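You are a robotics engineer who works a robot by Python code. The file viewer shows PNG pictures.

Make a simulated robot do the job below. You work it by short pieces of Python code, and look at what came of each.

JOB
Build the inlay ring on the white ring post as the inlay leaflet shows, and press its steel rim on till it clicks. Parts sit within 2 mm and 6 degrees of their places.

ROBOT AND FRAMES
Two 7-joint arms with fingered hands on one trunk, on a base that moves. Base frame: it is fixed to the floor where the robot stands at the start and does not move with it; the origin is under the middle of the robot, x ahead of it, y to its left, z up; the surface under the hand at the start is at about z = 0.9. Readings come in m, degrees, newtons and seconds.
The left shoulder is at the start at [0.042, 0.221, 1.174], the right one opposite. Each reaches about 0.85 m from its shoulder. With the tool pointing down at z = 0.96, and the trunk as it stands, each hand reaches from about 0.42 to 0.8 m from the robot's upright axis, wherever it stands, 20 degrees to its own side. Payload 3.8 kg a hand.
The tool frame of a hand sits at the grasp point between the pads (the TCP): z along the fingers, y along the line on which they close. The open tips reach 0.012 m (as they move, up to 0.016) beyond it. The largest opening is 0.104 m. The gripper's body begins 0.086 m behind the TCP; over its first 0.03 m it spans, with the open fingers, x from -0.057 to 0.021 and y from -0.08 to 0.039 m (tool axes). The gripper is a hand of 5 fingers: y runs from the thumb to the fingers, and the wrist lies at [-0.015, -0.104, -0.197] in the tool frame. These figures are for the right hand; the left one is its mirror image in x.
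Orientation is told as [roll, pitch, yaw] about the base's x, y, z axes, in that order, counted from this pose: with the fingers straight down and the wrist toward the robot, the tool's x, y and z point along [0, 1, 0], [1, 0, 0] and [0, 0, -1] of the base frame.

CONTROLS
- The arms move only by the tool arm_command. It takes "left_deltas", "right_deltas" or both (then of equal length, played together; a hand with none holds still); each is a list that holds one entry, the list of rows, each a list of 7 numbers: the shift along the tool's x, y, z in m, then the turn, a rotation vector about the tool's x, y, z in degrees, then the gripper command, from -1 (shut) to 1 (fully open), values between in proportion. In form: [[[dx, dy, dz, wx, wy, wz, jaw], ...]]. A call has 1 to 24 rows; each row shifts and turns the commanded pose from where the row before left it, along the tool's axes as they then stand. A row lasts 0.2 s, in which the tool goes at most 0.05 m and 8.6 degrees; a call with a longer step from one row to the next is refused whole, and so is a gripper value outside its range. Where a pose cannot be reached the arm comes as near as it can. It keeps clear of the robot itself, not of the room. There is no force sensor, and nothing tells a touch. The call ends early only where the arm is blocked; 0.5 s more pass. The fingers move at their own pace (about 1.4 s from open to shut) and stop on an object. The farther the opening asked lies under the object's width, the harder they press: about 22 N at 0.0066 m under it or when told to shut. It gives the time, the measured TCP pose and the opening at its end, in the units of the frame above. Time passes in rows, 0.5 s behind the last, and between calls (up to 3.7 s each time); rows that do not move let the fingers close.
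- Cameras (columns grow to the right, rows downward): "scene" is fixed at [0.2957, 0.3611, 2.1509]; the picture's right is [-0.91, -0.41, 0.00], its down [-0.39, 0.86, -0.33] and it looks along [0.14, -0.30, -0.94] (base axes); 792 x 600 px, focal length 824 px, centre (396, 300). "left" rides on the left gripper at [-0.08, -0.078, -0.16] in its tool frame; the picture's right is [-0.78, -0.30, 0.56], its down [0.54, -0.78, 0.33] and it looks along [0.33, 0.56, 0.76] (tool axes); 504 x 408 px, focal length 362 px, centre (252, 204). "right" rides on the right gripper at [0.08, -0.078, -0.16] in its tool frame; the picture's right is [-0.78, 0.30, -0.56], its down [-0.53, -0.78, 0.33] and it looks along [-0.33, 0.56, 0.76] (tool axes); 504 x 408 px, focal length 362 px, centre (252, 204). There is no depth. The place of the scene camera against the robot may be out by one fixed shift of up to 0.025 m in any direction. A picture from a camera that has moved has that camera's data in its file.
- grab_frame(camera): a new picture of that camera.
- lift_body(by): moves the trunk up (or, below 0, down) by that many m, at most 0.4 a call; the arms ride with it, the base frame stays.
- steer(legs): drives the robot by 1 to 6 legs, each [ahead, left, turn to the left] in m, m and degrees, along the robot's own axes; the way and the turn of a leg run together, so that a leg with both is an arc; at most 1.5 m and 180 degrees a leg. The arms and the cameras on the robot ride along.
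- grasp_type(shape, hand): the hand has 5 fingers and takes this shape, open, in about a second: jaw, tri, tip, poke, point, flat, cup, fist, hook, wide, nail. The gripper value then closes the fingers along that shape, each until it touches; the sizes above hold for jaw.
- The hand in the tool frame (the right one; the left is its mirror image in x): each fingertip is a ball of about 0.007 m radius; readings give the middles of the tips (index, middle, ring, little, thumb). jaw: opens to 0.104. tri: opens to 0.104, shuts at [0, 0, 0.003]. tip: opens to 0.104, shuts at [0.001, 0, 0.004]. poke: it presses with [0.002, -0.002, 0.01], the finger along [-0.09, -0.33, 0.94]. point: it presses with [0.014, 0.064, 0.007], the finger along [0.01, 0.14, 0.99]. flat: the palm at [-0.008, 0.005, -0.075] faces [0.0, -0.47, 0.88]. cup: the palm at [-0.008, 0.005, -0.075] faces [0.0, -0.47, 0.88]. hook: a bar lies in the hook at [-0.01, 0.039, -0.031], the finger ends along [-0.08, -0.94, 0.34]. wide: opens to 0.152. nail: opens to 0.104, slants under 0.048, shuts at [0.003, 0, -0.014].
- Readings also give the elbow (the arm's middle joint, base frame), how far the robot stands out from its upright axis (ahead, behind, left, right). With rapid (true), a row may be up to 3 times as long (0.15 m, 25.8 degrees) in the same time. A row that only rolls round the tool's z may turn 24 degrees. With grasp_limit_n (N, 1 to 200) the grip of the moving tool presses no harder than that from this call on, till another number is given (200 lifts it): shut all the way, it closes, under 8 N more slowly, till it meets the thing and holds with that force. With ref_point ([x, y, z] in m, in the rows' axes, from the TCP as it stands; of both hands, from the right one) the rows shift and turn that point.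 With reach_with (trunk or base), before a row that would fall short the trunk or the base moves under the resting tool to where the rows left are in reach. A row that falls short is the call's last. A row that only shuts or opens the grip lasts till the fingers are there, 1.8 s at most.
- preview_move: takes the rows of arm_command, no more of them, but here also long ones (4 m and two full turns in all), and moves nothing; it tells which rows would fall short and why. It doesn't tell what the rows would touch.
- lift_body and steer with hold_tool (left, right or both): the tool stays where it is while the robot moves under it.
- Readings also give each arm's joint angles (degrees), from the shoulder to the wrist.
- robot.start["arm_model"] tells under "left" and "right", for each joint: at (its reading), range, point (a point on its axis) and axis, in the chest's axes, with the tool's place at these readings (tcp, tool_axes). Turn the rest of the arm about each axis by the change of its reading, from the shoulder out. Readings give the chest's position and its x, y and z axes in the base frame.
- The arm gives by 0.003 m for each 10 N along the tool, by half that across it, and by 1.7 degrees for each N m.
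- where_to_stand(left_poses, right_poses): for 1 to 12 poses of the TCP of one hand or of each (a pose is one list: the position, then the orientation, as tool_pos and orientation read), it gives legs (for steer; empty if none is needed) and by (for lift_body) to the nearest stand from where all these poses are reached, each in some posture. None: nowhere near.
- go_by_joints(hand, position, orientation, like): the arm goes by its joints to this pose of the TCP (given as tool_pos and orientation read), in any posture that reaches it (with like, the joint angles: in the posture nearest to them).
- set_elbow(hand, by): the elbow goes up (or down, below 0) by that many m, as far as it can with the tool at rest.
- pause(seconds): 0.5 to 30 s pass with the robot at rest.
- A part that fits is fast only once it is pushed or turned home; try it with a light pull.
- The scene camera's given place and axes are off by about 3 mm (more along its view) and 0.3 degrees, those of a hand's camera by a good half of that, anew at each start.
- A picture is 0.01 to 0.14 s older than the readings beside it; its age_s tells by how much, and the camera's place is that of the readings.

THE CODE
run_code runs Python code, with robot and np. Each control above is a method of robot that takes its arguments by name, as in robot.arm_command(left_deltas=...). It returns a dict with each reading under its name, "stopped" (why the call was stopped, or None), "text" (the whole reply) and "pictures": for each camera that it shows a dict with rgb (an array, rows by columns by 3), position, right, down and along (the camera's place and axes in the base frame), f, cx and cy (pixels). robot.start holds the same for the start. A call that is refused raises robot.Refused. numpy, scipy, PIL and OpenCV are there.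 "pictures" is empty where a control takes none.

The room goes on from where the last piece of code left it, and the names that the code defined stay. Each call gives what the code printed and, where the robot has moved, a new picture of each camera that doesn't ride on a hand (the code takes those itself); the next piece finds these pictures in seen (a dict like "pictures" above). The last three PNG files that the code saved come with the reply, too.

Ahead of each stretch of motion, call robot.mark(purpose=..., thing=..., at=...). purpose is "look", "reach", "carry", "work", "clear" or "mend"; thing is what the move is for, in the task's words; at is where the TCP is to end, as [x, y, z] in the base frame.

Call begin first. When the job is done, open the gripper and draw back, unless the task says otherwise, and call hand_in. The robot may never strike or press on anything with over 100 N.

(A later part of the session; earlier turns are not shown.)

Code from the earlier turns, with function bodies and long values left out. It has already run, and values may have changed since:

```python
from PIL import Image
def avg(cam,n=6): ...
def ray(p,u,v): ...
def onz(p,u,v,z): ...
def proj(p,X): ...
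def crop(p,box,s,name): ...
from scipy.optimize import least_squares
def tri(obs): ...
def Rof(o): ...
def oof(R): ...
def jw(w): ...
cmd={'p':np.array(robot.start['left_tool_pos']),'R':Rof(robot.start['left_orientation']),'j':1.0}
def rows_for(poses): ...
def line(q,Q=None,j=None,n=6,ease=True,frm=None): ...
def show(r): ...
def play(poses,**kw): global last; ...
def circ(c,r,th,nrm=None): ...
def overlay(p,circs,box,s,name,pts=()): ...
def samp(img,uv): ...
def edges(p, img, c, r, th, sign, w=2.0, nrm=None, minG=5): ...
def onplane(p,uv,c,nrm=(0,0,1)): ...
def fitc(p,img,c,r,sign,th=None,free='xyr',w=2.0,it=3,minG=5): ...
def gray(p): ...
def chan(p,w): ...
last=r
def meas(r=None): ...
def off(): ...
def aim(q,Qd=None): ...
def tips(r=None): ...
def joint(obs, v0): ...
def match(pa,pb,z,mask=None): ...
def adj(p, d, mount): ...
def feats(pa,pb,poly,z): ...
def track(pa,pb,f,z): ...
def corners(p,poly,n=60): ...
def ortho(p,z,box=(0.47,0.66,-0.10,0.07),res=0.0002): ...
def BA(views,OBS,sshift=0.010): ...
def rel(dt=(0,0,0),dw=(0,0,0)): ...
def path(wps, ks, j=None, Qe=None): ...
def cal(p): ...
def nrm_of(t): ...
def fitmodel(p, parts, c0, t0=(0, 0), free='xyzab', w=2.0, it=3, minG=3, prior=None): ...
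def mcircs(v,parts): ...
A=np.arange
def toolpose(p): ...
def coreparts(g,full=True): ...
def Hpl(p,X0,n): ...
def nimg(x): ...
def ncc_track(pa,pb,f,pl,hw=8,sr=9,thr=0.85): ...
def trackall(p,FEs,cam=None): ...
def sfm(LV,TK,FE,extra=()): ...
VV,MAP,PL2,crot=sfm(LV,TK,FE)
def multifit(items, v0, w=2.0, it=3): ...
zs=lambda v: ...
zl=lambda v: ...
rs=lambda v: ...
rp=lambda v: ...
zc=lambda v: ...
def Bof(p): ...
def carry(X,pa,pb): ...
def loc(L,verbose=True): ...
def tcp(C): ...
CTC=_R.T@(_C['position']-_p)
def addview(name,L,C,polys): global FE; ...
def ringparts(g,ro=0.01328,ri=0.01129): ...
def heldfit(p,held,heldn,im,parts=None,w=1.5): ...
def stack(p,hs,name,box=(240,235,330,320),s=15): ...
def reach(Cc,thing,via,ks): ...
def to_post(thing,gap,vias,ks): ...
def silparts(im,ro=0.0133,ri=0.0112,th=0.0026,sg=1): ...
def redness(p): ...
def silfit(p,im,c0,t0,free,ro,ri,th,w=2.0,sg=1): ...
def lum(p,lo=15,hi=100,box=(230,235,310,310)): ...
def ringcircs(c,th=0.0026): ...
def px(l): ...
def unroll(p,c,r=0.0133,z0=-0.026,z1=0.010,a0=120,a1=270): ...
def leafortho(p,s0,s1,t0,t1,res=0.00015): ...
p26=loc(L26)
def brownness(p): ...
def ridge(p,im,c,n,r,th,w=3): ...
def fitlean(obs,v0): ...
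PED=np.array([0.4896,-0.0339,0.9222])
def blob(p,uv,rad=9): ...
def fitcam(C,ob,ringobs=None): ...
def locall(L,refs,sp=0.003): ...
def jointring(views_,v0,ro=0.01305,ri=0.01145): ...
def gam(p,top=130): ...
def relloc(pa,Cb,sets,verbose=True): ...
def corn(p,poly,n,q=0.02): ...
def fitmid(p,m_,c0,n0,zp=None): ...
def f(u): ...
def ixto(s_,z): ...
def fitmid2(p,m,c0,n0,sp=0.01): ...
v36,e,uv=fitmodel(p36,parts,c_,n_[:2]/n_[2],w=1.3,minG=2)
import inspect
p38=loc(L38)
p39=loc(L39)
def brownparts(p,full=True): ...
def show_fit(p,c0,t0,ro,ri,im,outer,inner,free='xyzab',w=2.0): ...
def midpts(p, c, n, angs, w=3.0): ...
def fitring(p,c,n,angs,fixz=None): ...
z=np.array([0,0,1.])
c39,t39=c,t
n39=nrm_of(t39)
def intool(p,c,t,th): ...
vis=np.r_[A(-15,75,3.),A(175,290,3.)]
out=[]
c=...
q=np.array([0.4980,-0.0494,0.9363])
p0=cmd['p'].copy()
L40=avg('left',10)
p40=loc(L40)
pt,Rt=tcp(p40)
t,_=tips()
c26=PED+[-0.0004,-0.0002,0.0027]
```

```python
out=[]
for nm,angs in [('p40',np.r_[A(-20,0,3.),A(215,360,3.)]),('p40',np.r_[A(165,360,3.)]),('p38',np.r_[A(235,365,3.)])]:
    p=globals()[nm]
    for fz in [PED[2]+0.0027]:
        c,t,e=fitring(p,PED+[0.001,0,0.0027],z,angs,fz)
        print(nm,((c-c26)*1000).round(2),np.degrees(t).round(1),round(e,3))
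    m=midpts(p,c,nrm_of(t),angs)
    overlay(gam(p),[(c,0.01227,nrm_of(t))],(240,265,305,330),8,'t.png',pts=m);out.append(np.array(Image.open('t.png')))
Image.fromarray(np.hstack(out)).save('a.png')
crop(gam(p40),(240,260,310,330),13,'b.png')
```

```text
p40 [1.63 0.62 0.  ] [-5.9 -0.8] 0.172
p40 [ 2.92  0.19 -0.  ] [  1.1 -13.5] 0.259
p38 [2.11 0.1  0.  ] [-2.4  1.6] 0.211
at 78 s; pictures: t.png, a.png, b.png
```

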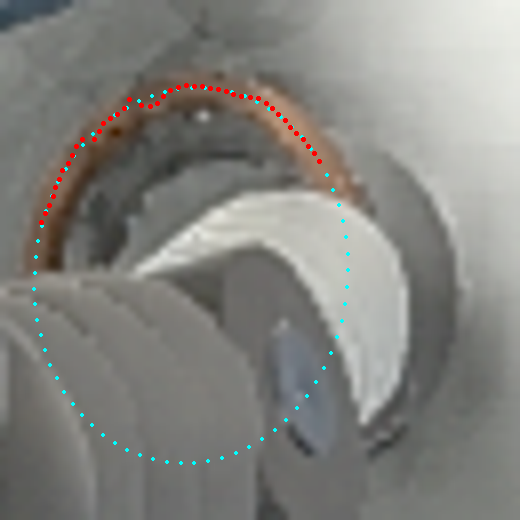

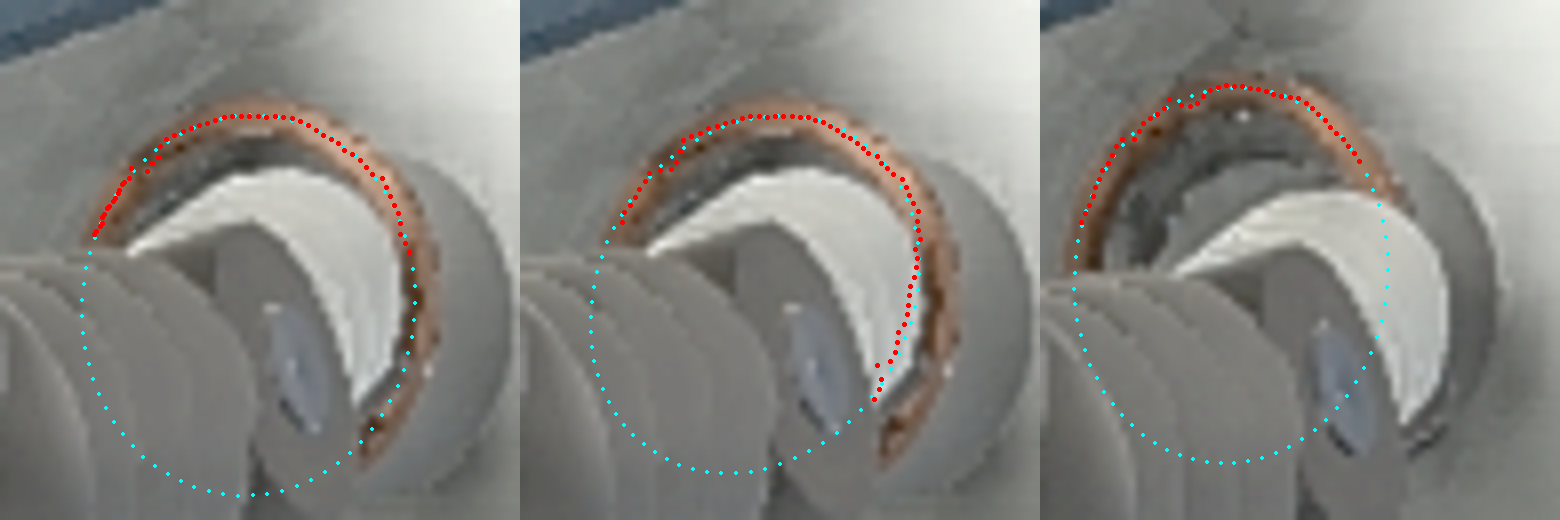

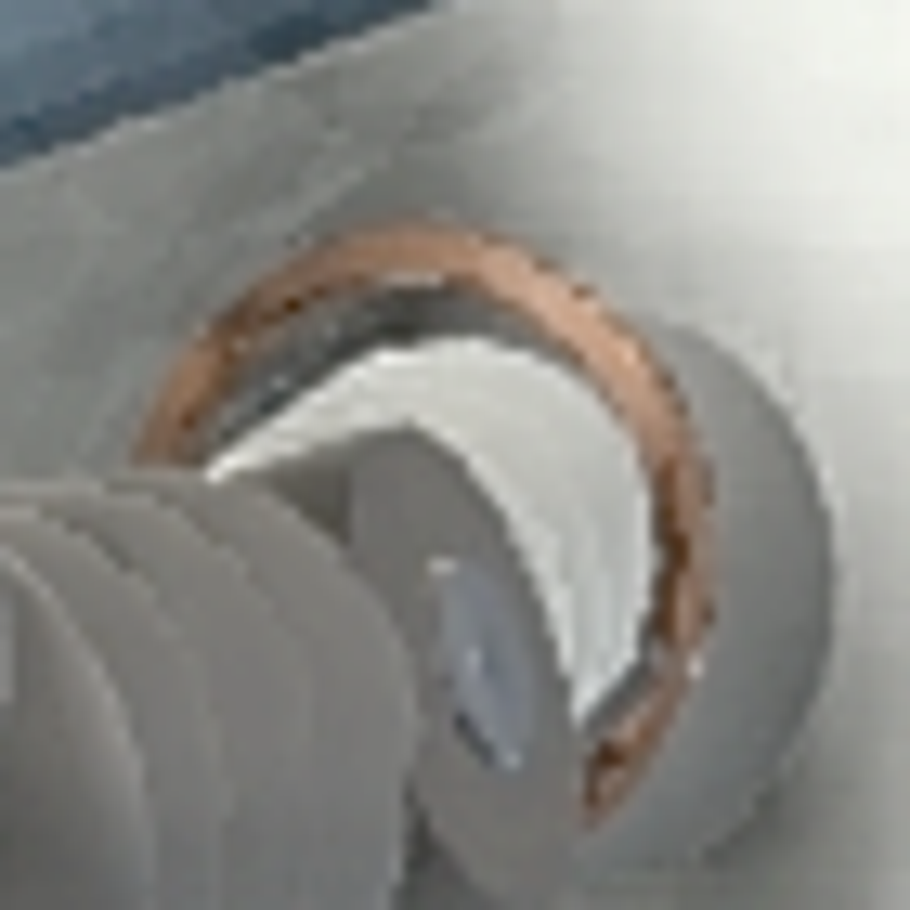

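```python
q=rel(dw=(-0.0014,0,0))
r=play(line(q,n=2))
L41=avg('left',10);p41=loc(L41);pt,Rt=tcp(p41);t,_=tips();print(t*1000)
print('thumb ball - PED',((pt+Rt@t[1]-PED)*1000).round(2),'true-cmd',((pt-cmd['p'])*1000).round(2))
overlay(gam(p41),[(c26,0.01227),(PED+[-0.0002,0,0],0.0133)],(240,260,310,330),13,'a.png')
crop(gam(p41),(240,260,310,330),13,'b.png')
overlay(gam(p26),[(c26,0.01227),(PED+[-0.0002,0,0],0.0133)],(232,236,302,306),13,'c.png')
```

```text
stopped None t 78.7 pos [0.4946, -0.0483, 0.9336] ori [0.1, -0.1, -44.8] w 0.0232 | cmd [ 0.4966 -0.0494  0.9363] [  0.1  -0.3 -44.8]
loc n 64 med px 0.073 shift [ 1.09 -0.08  0.98] rot [-0.006 -0.061 -0.002]
[[ -0.1  18.8   4. ]
 [  0.3 -20.7   3.3]]
thumb ball - PED [-9.01  1.8   8.91] true-cmd [-1.52  2.51 -1.93]
at 79 s; pictures: scene, a.png, b.png, c.png
```

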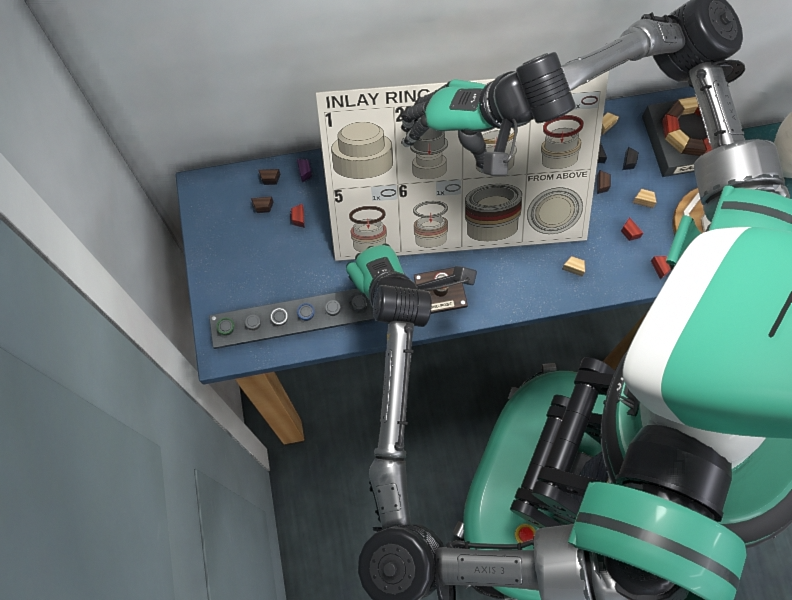

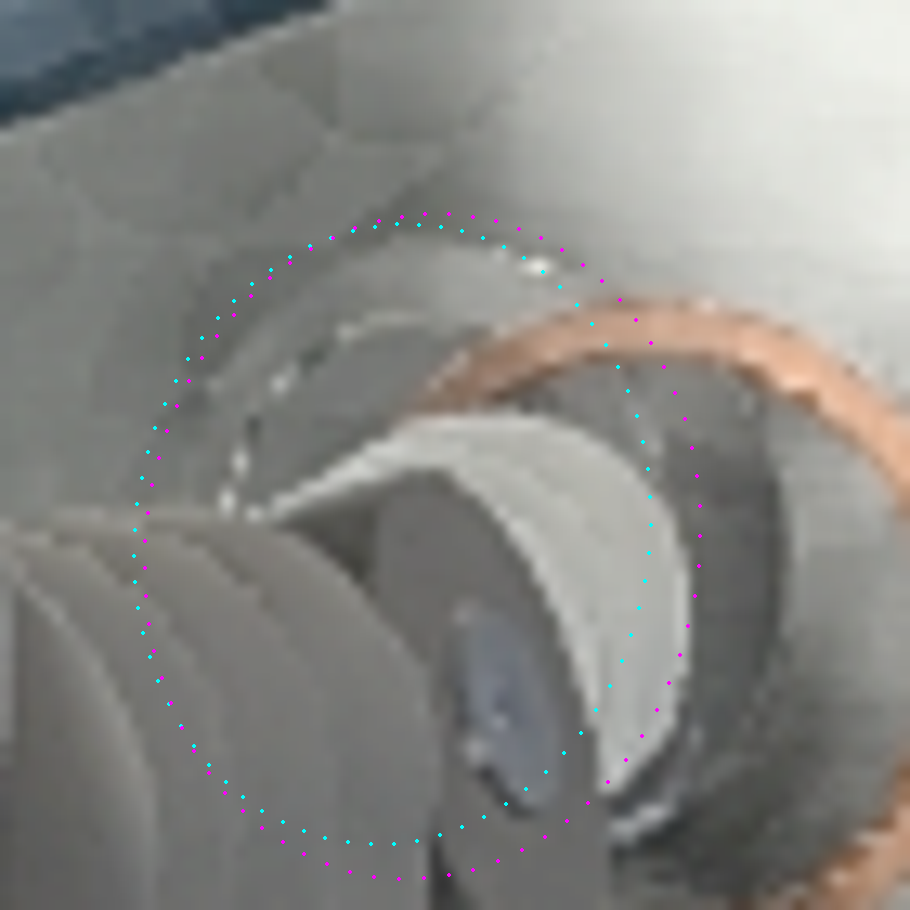

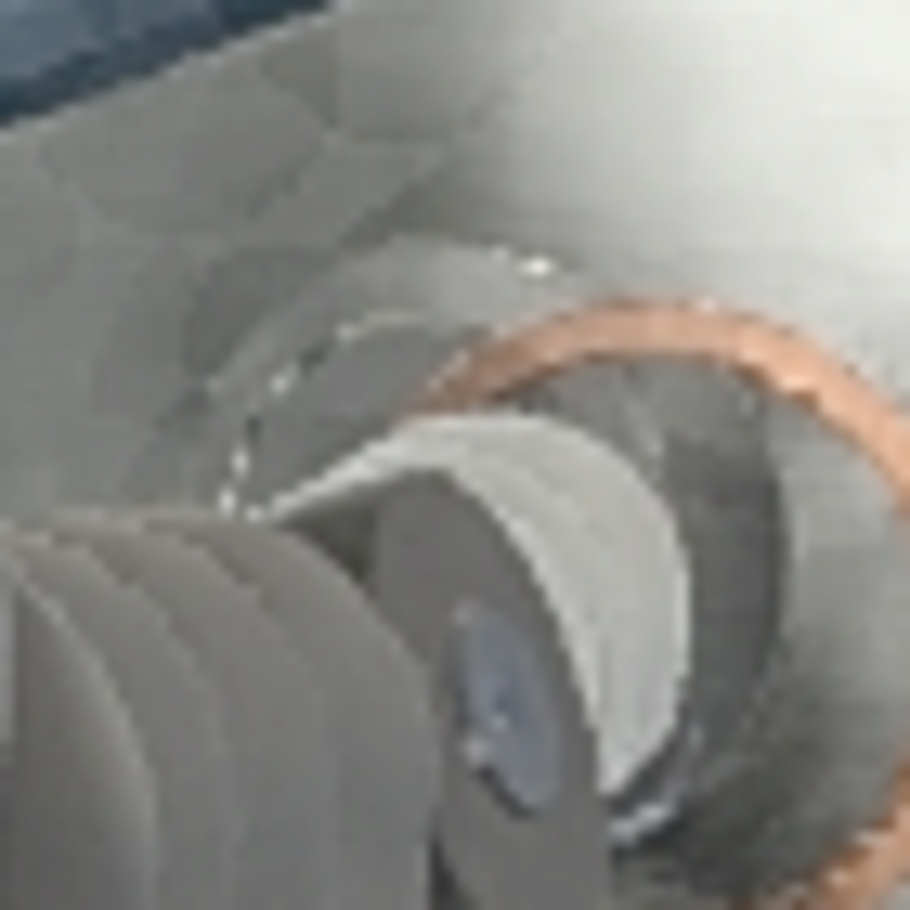

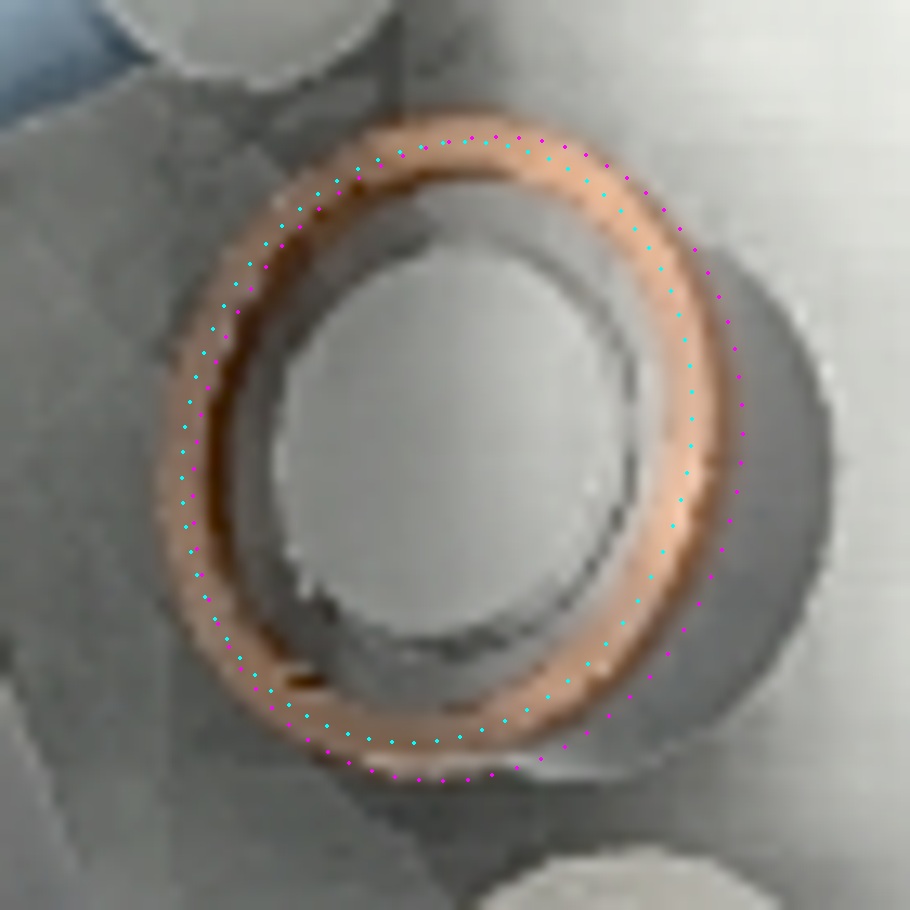

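```python
L42=avg('left',12);p42=loc(L42)
crop(gam(p42),(220,230,370,370),7,'a.png')
Image.fromarray(gam(p42)['rgb']).resize((1008,816),Image.BICUBIC).save('b.png')
Rr2=avg('right',8);crop(gam(Rr2),(0,170,70,330),6,'c.png')
print(last['left_fingertips'])
```

```text
loc n 64 med px 0.075 shift [ 1.07 -0.09  0.94] rot [-0.002 -0.071 -0.006]
[[-0.0001, 0.0188, 0.004], [0.0089, -0.0038, -0.0472], [0.0255, -0.0062, -0.0548], [0.0356, -0.0078, -0.0624], [0.0003, -0.0207, 0.0033]]
at 79 s; pictures: a.png, b.png, c.png
```

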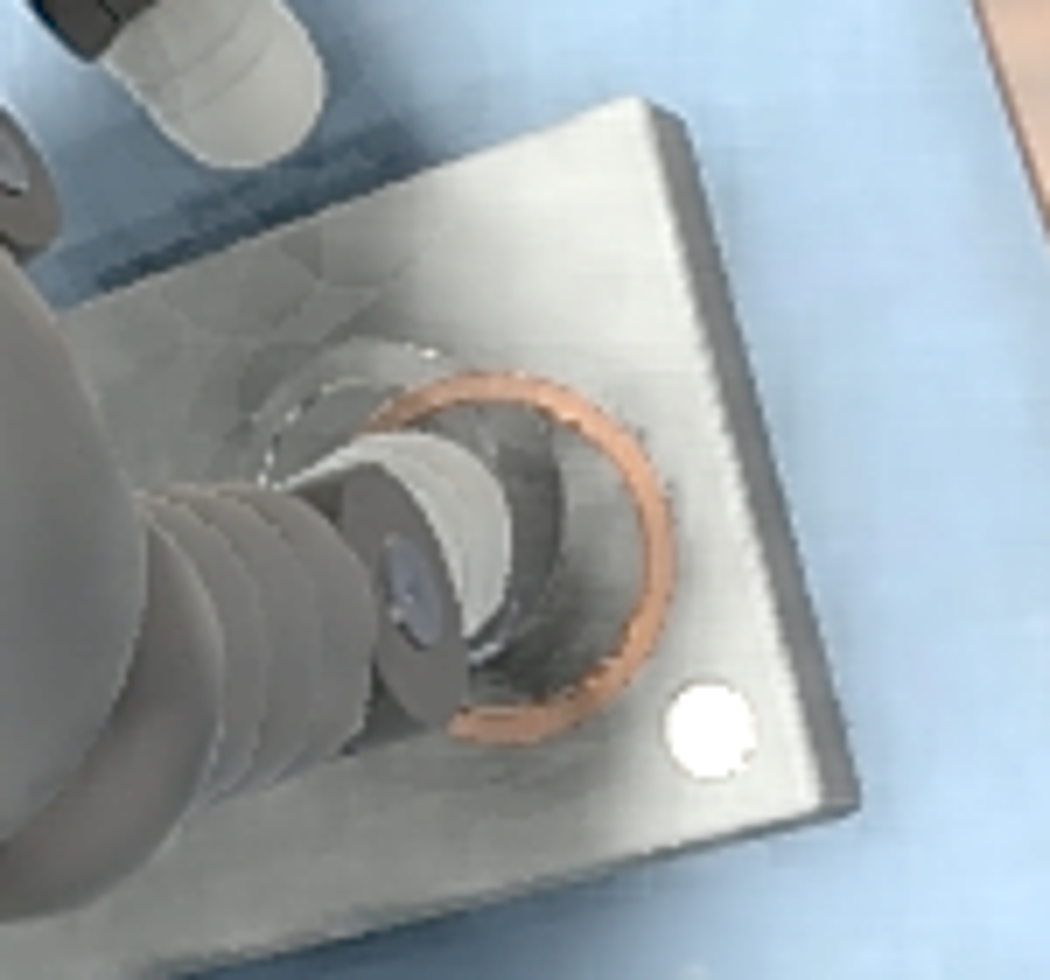

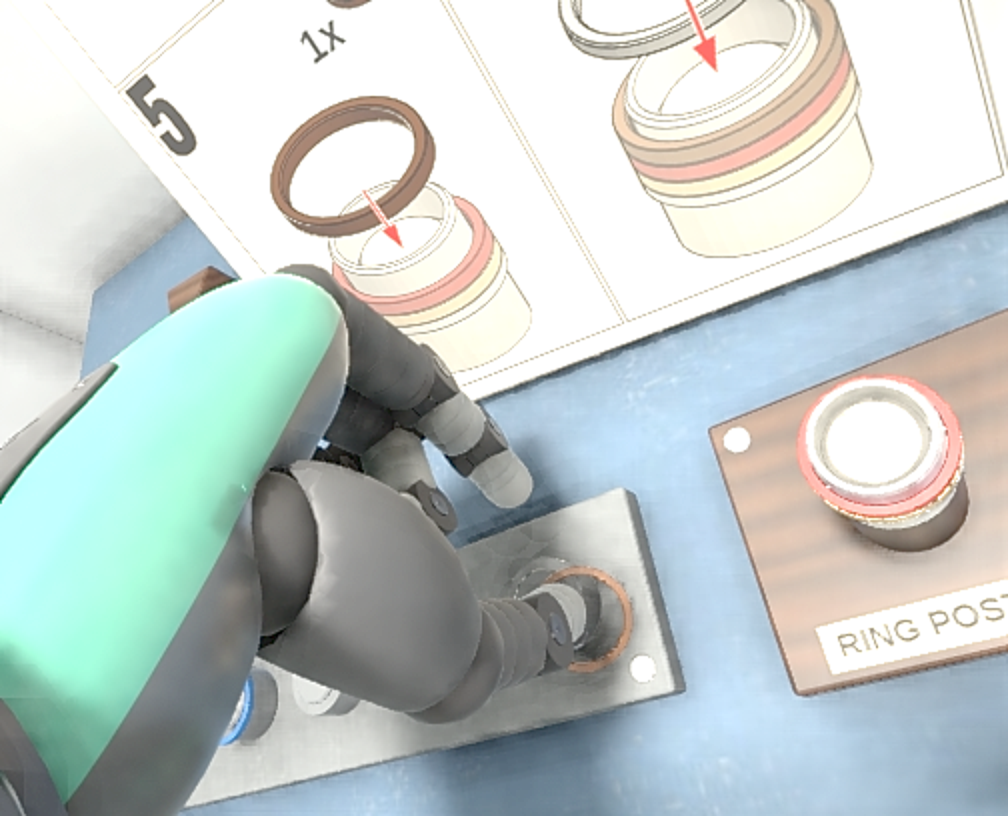

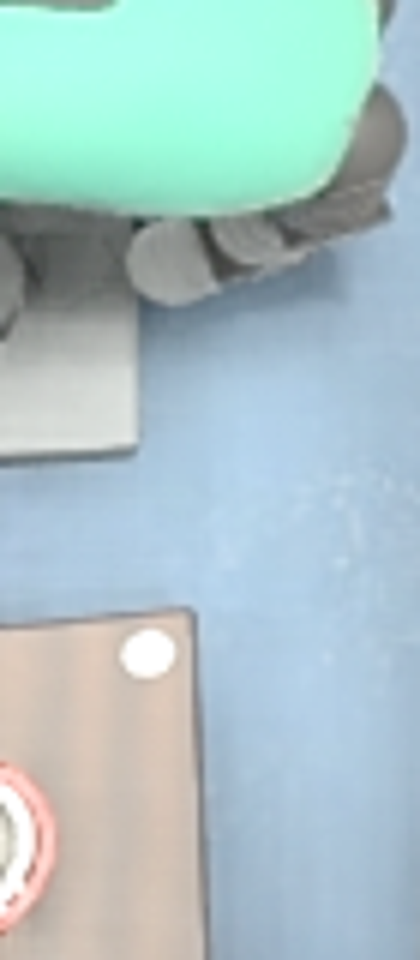

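```python
ims=[]
for nm in ['p29','p30','p31','p32','p33','p34','p35','p42']:
    p=globals()[nm];u=proj(p,PED).astype(int)
    print(nm,tcp(p)[0].round(4),oof(tcp(p)[1]))
    crop(gam(p),(u[0]-40,u[1]-50,u[0]+60,u[1]+60),4,'t.png');ims.append(np.array(Image.open('t.png')))
Image.fromarray(np.vstack([np.hstack(ims[:4]),np.hstack(ims[4:])])).save('a.png')
angs=np.r_[A(85,300,3.)]
best=[]
for c0,t0 in [((-0.013,0.001,0),(-0.4,0.1)),((-0.012,0.001,-0.002),(-0.5,0.1))]:
    c,t,e=fitring(p42,PED+c0,nrm_of(t0),angs)
    print(((c-PED)*1000).round(2),nrm_of(t).round(3),np.degrees(np.arccos(nrm_of(t)[2])),e)
m=midpts(p42,c,nrm_of(t),angs)
overlay(gam(p42),[(c,0.01227,nrm_of(t))],(250,265,330,345),11,'b.png',pts=m)
```

```text
p29 [ 0.4871 -0.0301  0.9513] [ 8.87901796e-02 -2.74597472e-02 -4.47934454e+01]
p30 [ 0.4699 -0.02    0.942 ] [  41.01354294   -0.18108366 -133.39258576]
p31 [ 0.4821 -0.0244  0.9246] [  39.22931316    1.07956303 -132.56337296]
p32 [ 0.481  -0.0237  0.9234] [  39.2212189     1.07209433 -132.42239096]
p33 [ 0.4803 -0.025   0.9233] [  39.19660995    1.09248535 -132.52238787]
p34 [ 0.458  -0.0178  0.9499] [ -0.0910603   -0.0526749  -44.56041183]
p35 [ 0.4763 -0.0131  0.9354] [ 1.55901884e-02 -9.88537410e-02 -4.47818962e+01]
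p42 [ 0.4951 -0.0469  0.9343] [ 1.41975164e-02  1.17762063e-01 -4.47513246e+01]
[-11.37  -0.16  -1.48] [-0.331 -0.178  0.927] 22.046015806812168 0.12053487429171425
[-11.94  -0.04  -0.77] [-0.599  0.047  0.799] 36.96010959419871 0.12842771964245997
at 79 s; pictures: t.png, a.png, b.png
```

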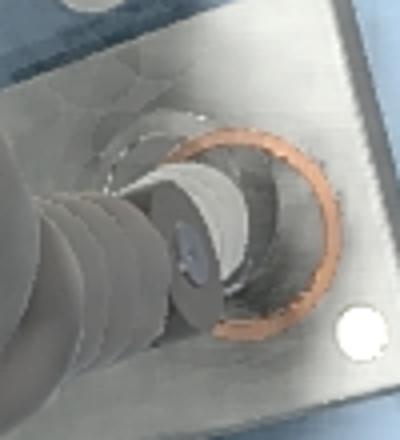

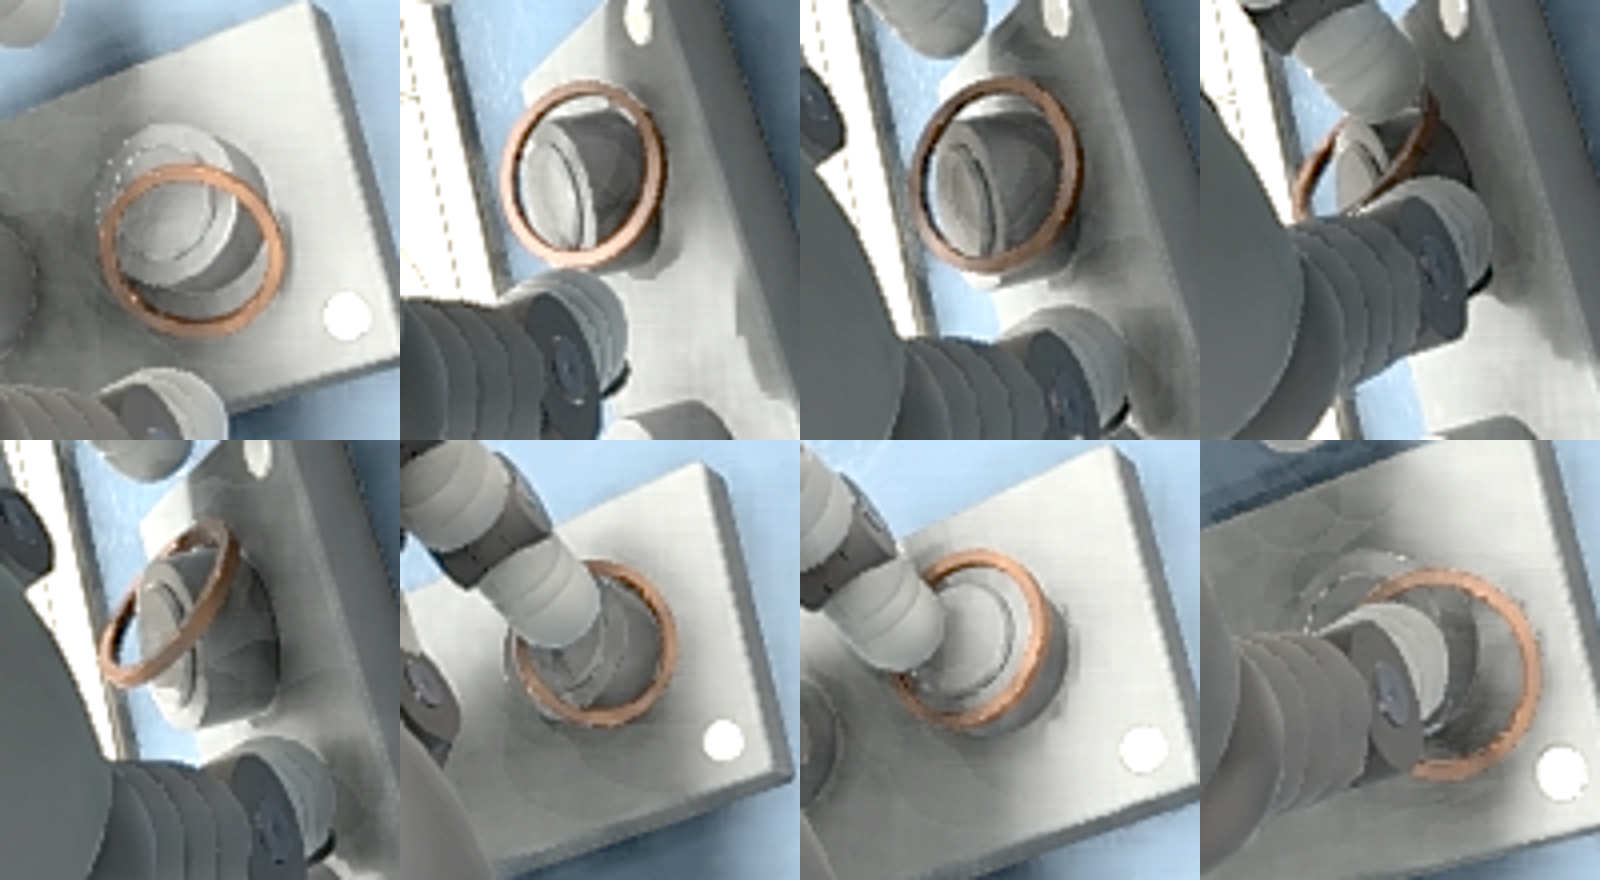

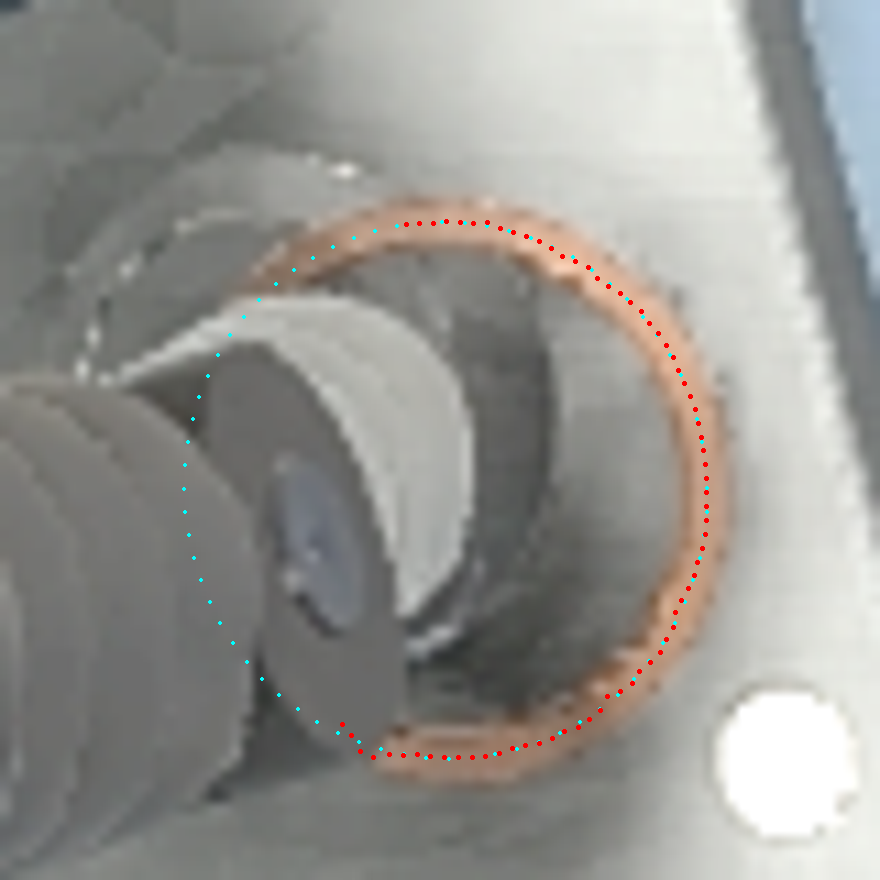

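```python
Rr2=avg('right',16)
def blob(p,u,r=7):
    g=gray(p);x0,y0=int(u[0]),int(u[1]);w=g[y0-r:y0+r+1,x0-r:x0+r+1];w=(w-(w.max()+np.median(w[0]))/2).clip(0);w=np.minimum(w,w.max()*0.6)
    yy,xx=np.mgrid[y0-r:y0+r+1,x0-r:x0+r+1];return np.array([(w*xx).sum(),(w*yy).sum()])/w.sum()+0.5
def circfit(p,u,r,angs,im=None,w=2.0):
    im=gray(p) if im is None else im;u=np.array(u,float)
    for it in range(3):
        a=np.radians(angs);d=np.stack([np.cos(a),np.sin(a)],1);s=np.arange(-w,w+1e-6,0.05)
        g=np.abs(samp(im,u+(r+s[None,:,None]+.5)*d[:,None])-samp(im,u+(r+s[None,:,None]-.5)*d[:,None]))
        P=u+(r+s[g.argmax(1)])[:,None]*d
        o=least_squares(lambda x:np.linalg.norm(P-x[:2],axis=1)-x[2],[*u,r],loss='soft_l1',f_scale=0.2);u,r=o.x[:2],o.x[2]
    return u,r,P
uL,rL,PL_=circfit(p42,(255.5,243.3),11,A(-25,125,4.),im=chan(p42,(-1,0,1)))
uR,rR,PR_=circfit(Rr2,(28.3,213.7),7,A(60,260,6.))
print(uL,rL,uR,rR)
overlay(gam(p42),[],(225,220,285,270),10,'a.png',pts=list(PL_)+[uL])
overlay(gam(Rr2),[],(5,195,55,290),9,'b.png',pts=list(PR_)+[uR])
dL=blob(p42,(368.5,220),10);dR=blob(Rr2,(24.7,279),7);print(dL,dR,PL2)
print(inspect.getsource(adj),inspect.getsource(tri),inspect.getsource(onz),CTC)
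```

```text
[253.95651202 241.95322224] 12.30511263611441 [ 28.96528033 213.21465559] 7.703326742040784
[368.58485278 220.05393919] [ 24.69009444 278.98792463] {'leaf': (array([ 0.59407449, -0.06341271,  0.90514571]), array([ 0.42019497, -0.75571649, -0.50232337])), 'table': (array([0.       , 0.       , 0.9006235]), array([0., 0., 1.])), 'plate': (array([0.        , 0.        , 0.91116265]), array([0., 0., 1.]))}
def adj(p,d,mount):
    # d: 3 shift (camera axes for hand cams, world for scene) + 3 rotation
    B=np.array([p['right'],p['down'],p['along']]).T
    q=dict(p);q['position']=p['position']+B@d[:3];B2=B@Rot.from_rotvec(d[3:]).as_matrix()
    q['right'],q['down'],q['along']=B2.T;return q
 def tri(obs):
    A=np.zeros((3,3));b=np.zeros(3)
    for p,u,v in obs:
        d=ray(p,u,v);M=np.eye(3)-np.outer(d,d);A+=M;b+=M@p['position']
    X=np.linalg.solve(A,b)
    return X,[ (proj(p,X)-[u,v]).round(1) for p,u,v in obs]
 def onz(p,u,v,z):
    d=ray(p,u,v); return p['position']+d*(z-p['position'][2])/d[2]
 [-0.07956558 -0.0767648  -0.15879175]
at 79 s; pictures: a.png, b.png
```

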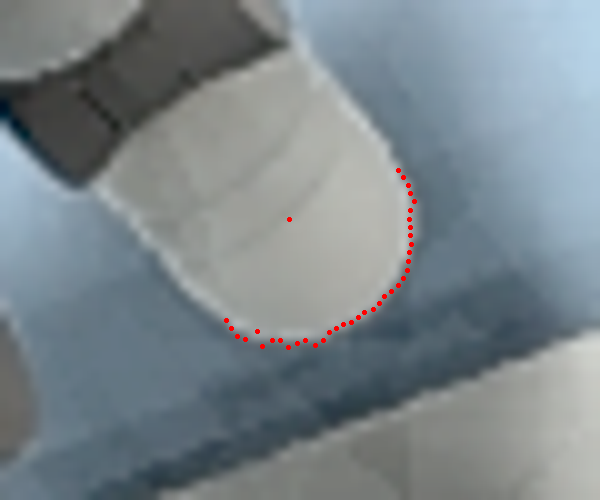

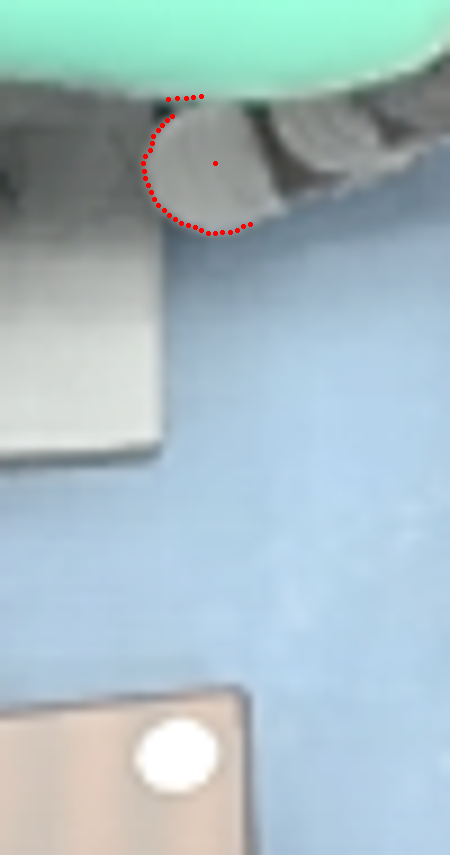

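```python
D=onz(p42,*dL,0.9113)
def lineedge(p,a,b,n=25,w=2.0,im=None):
    im=gray(p) if im is None else im;a=np.array(a,float);b=np.array(b,float);t=(b-a)/np.linalg.norm(b-a);nn=np.array([t[1],-t[0]])
    P=a+np.linspace(0,1,n)[:,None]*(b-a);s=np.arange(-w,w+1e-6,0.05)
    g=np.abs(samp(im,P[:,None]+(s[None,:,None]+.5)*nn)-samp(im,P[:,None]+(s[None,:,None]-.5)*nn));return P+s[g.argmax(1)][:,None]*nn
# tray far edge (top face) in both, tray end edge (top face) in both
e1L=lineedge(p42,(290,252.6),(308,245));e2L=lineedge(p42,(312.5,249),(321,281))
e1R=lineedge(Rr2,(23,228),(22.8,241));e2R=lineedge(Rr2,(4,245.3),(20,244.3),w=1.0)
ZT=0.9102
def ln(P):
    X=np.array([onz(p42,*u,ZT) for u in P]);c=X.mean(0);d=np.linalg.svd(X-c)[2][0];return c,np.cross(d,[0,0,1])
l1,l2=ln(e1L),ln(e2L)
def f(d):
    q=adj(Rr2,d,0)
    r=[(proj(q,D)-dR)/0.1]
    for (c,n),P in((l1,e1R),(l2,e2R)): r.append(np.array([(onz(q,*u,ZT)-c)@n for u in P])/0.0008)
    r.append(d/np.array([0.002]*3+[0.004]*3));return np.concatenate(r)
s=least_squares(f,np.zeros(6),x_scale=1e-3);print((s.x*1000).round(2),np.abs(s.fun[:-6]).max())
RC=adj(Rr2,s.x,0)
pt,Rt=tcp(p42)
def g(x):
    o=[]
    for p,P in((p42,PL_),(RC,PR_[:-4])):
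        for u in P:
            d=ray(p,*u);d/=np.linalg.norm(d);v=x[:3]-p['position'];o.append((np.linalg.norm(v-(v@d)*d)-x[3])*1000)
    return np.array(o)
s2=least_squares(g,[*(pt+Rt@[0,0.0188,0.004]),0.007],x_scale=1e-3,loss='soft_l1',f_scale=0.15)
print('index ball in tool',(Rt.T@(s2.x[:3]-pt)*1000).round(2),'R',s2.x[3]*1000,'rms',np.sqrt(np.mean(s2.fun**2)))
overlay(gam(Rr2),[],(0,215,45,290),10,'a.png',pts=list(e1R)+list(e2R)+[proj(RC,D)])
overlay(gam(p42),[],(280,235,335,290),10,'b.png',pts=list(e1L)+list(e2L))
```

```text
[ 0.17 -0.18 -0.44  0.21 -0.12  0.39] 0.33010932936744464
index ball in tool [-1.11 18.66  3.26] R 6.975155532370448 rms 0.26809775042686296
at 79 s; pictures: a.png, b.png
```

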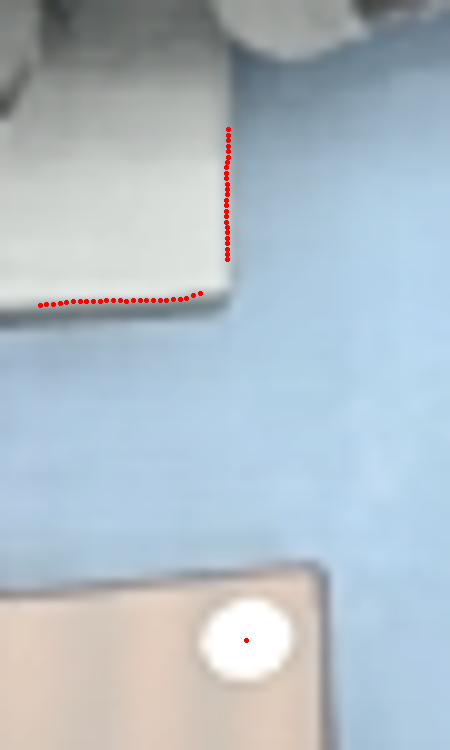

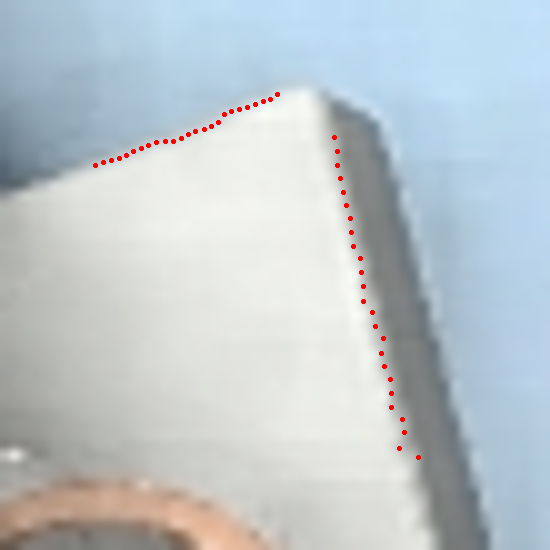

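```python
IB=np.array([-0.0007,0.026,0.0036]);TC=np.array([-0.0015,0.0021,-0.0013])
g_=PED+[-0.0105,0,0.020]-Rt@IB
robot.mark(purpose="mend",thing="brown ring",at=g_.round(4).tolist())
q=g_-TC;p0=cmd['p'].copy()
r=play(path([p0+[-0.001,0.001,0.006],p0+[-0.004,0.004,0.016],q],[2,4,7],j=[jw(0.023),jw(0.025),jw(0.037)]))
L43=avg('left',10);p43=loc(L43);pt,Rt=tcp(p43);t,_=tips();print(t*1000)
print('index ball - PED',((pt+Rt@IB-PED)*1000).round(2),'true-cmd',((pt-cmd['p'])*1000).round(2))
u=proj(p43,PED).astype(int);crop(gam(p43),(u[0]-45,u[1]-45,u[0]+65,u[1]+65),9,'a.png')
```

```text
stopped None t 80.5 pos [0.4607, -0.0159, 0.9454] ori [0.2, -0.2, -44.7] w 0.0371 | cmd [ 0.4626 -0.0172  0.9472] [  0.1  -0.3 -44.8]
loc n 63 med px 0.068 shift [-0.26 -1.19 -0.75] rot [-0.077 -0.111 -0.104]
[[  0.1  26.2   4. ]
 [  0.3 -27.8   3. ]]
index ball - PED [-11.06   0.39  20.1 ] true-cmd [-2.09  2.49 -1.35]
at 81 s; pictures: scene, a.png
```

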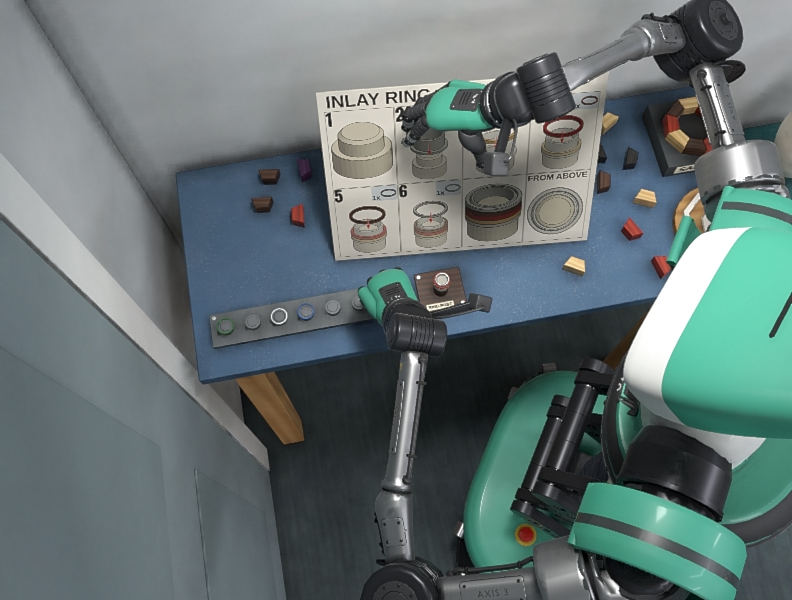

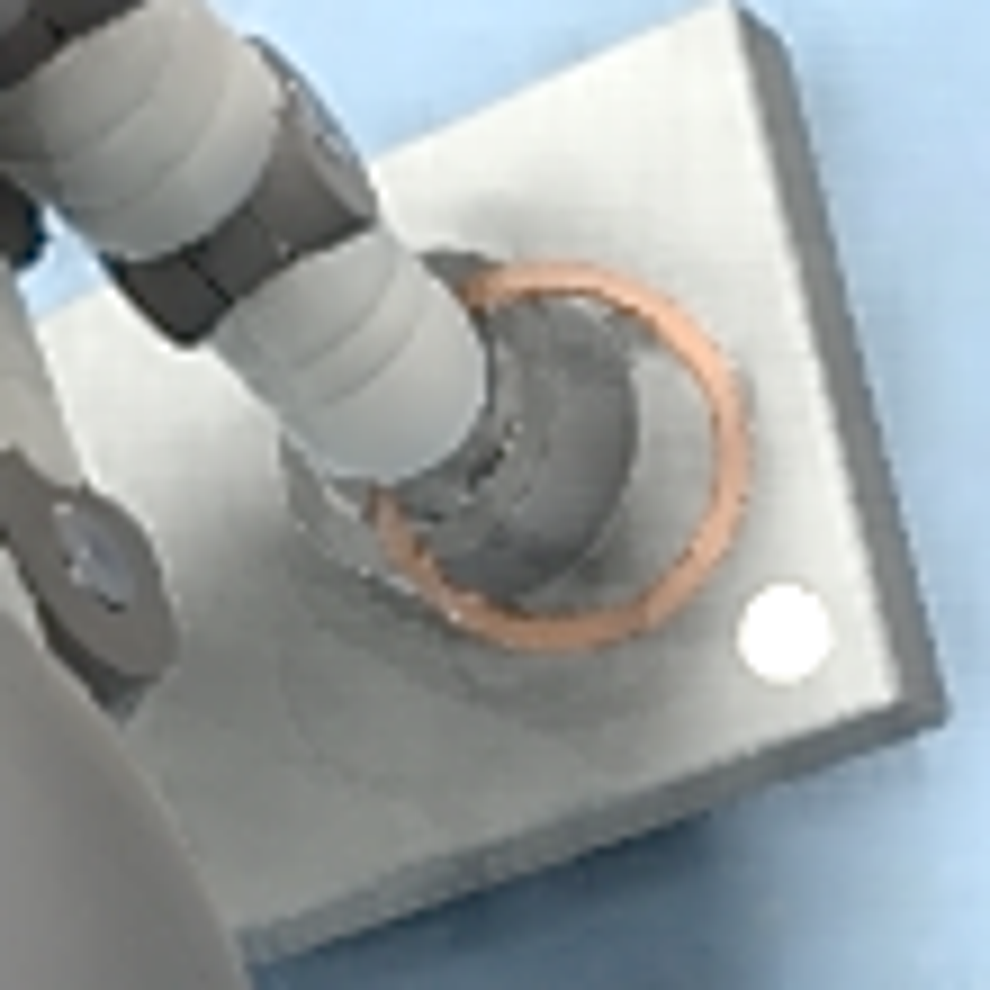

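```python
angs=np.r_[A(30,275,3.)]
for t0 in [(-0.75,0.05),(-0.6,0.2),(-0.4,-0.1)]:
    c,t,e=fitring(p43,PED+[-0.012,0,-0.001],nrm_of(t0),angs)
    print(((c-PED)*1000).round(2),nrm_of(t).round(3),np.degrees(np.arccos(nrm_of(t)[2])).round(1),round(e,3))
m3=midpts(p43,c,nrm_of(t),angs);m2=midpts(p42,PED+np.array([-11.94,-0.04,-0.77])/1000,np.array([-0.599,0.047,0.799]),A(95,290,3.))
def f(x):
    nn=nrm_of(x[3:]);return np.concatenate([(np.linalg.norm(onplane(p,m,x[:3],nn)-x[:3],axis=1)-0.01227)*1000 for p,m in((p42,m2),(p43,m3))])
s=least_squares(f,[*(PED+[-0.012,0,-0.001]),-0.75,0.05],x_scale=[1e-3]*3+[.05]*2,loss='soft_l1',f_scale=0.1);cl,nl=s.x[:3],nrm_of(s.x[3:])
print('both',((cl-PED)*1000).round(2),nl.round(3),np.sqrt(np.mean(s.fun**2)))
bot=circ(cl-nl*0.0029,0.0133,np.radians(A(0,360,2.)),nl);print('lowest',((bot[bot[:,2].argmin()]-PED)*1000).round(1))
top=circ(cl,0.0113,np.radians(A(0,360,2.)),nl);print('highest inner',((top[top[:,2].argmax()]-PED)*1000).round(1))
overlay(gam(p43),[(cl,0.01227,nl),(PED,0.01195)],(u[0]-45,u[1]-45,u[0]+65,u[1]+65),9,'a.png')
```

```text
[-11.54  -0.14  -1.68] [-0.576 -0.006  0.817] 35.2 0.126
[-11.21  -0.15  -2.17] [-0.541  0.03   0.84 ] 32.8 0.122
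[-11.32  -0.15  -2.01] [-0.564  0.017  0.826] 34.3 0.124
both [-11.83  -0.09  -1.32] [-0.635  0.005  0.772] 0.11748381127166076
lowest [-20.3  -0.1 -12. ]
highest inner [-3.1 -0.1  5.9]
at 81 s; pictures: a.png
```

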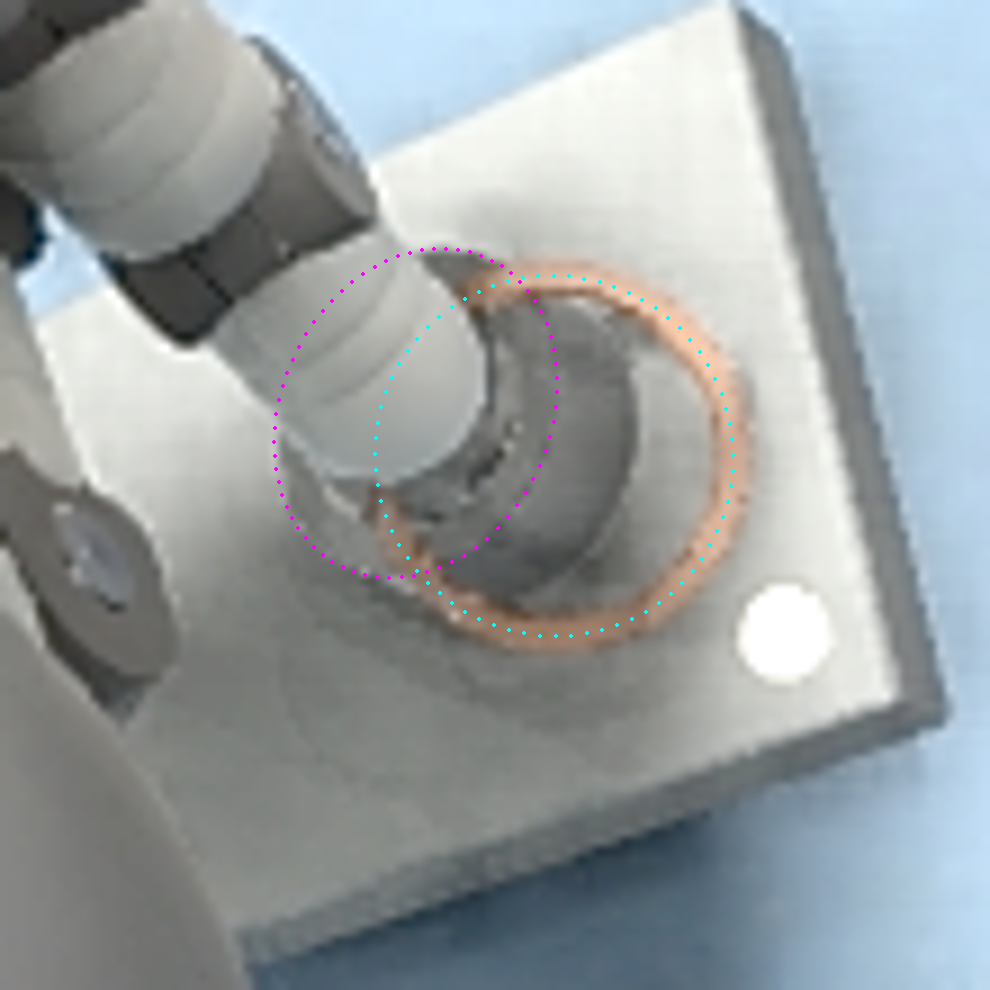

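```python
def ballcmd(b,TC): return PED+np.array(b)/1000-Rt@IB-TC
TC=np.array([-0.0018,0.0023,-0.0012])
robot.mark(purpose="mend",thing="brown ring",at=(ballcmd((0.5,0.8,9.8),TC)+TC).round(4).tolist())
r=play(path([ballcmd((-10.5,0.3,11),TC),ballcmd((-7.5,0.5,10),TC),ballcmd((0.5,0.8,9.8),TC)],[2,4,10]))
L44=avg('left',10);p44=loc(L44);pt,Rt=tcp(p44);t,_=tips();print(t*1000)
print('index ball - PED',((pt+Rt@IB-PED)*1000).round(2),'true-cmd',((pt-cmd['p'])*1000).round(2))
angs=np.r_[A(10,275,3.)]
c,t,e=fitring(p44,PED+[-0.004,0,0.002],nrm_of((-0.3,0)),angs)
print(((c-PED)*1000).round(2),nrm_of(t).round(3),np.degrees(np.arccos(nrm_of(t)[2])).round(1),round(e,3))
u=proj(p44,PED).astype(int);overlay(gam(p44),[(c,0.01227,nrm_of(t)),(PED,0.01195)],(u[0]-40,u[1]-40,u[0]+45,u[1]+45),11,'a.png')
```

```text
stopped None t 83.0 pos [0.473, -0.0155, 0.9356] ori [0.1, -0.2, -44.8] w 0.0342 | cmd [ 0.4739 -0.0166  0.9367] [  0.1  -0.3 -44.8]
loc n 52 med px 0.061 shift [ 0.52  0.06 -0.66] rot [-0.072 -0.015 -0.059]
[[  0.1  24.6   4.9]
 [  0.3 -27.8   3. ]]
index ball - PED [ 0.1   0.94 10.23] true-cmd [-2.18  2.45 -0.72]
[-5.77  0.16  2.04] [-0.449  0.027  0.893] 26.7 0.222
at 83 s; pictures: scene, a.png
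```

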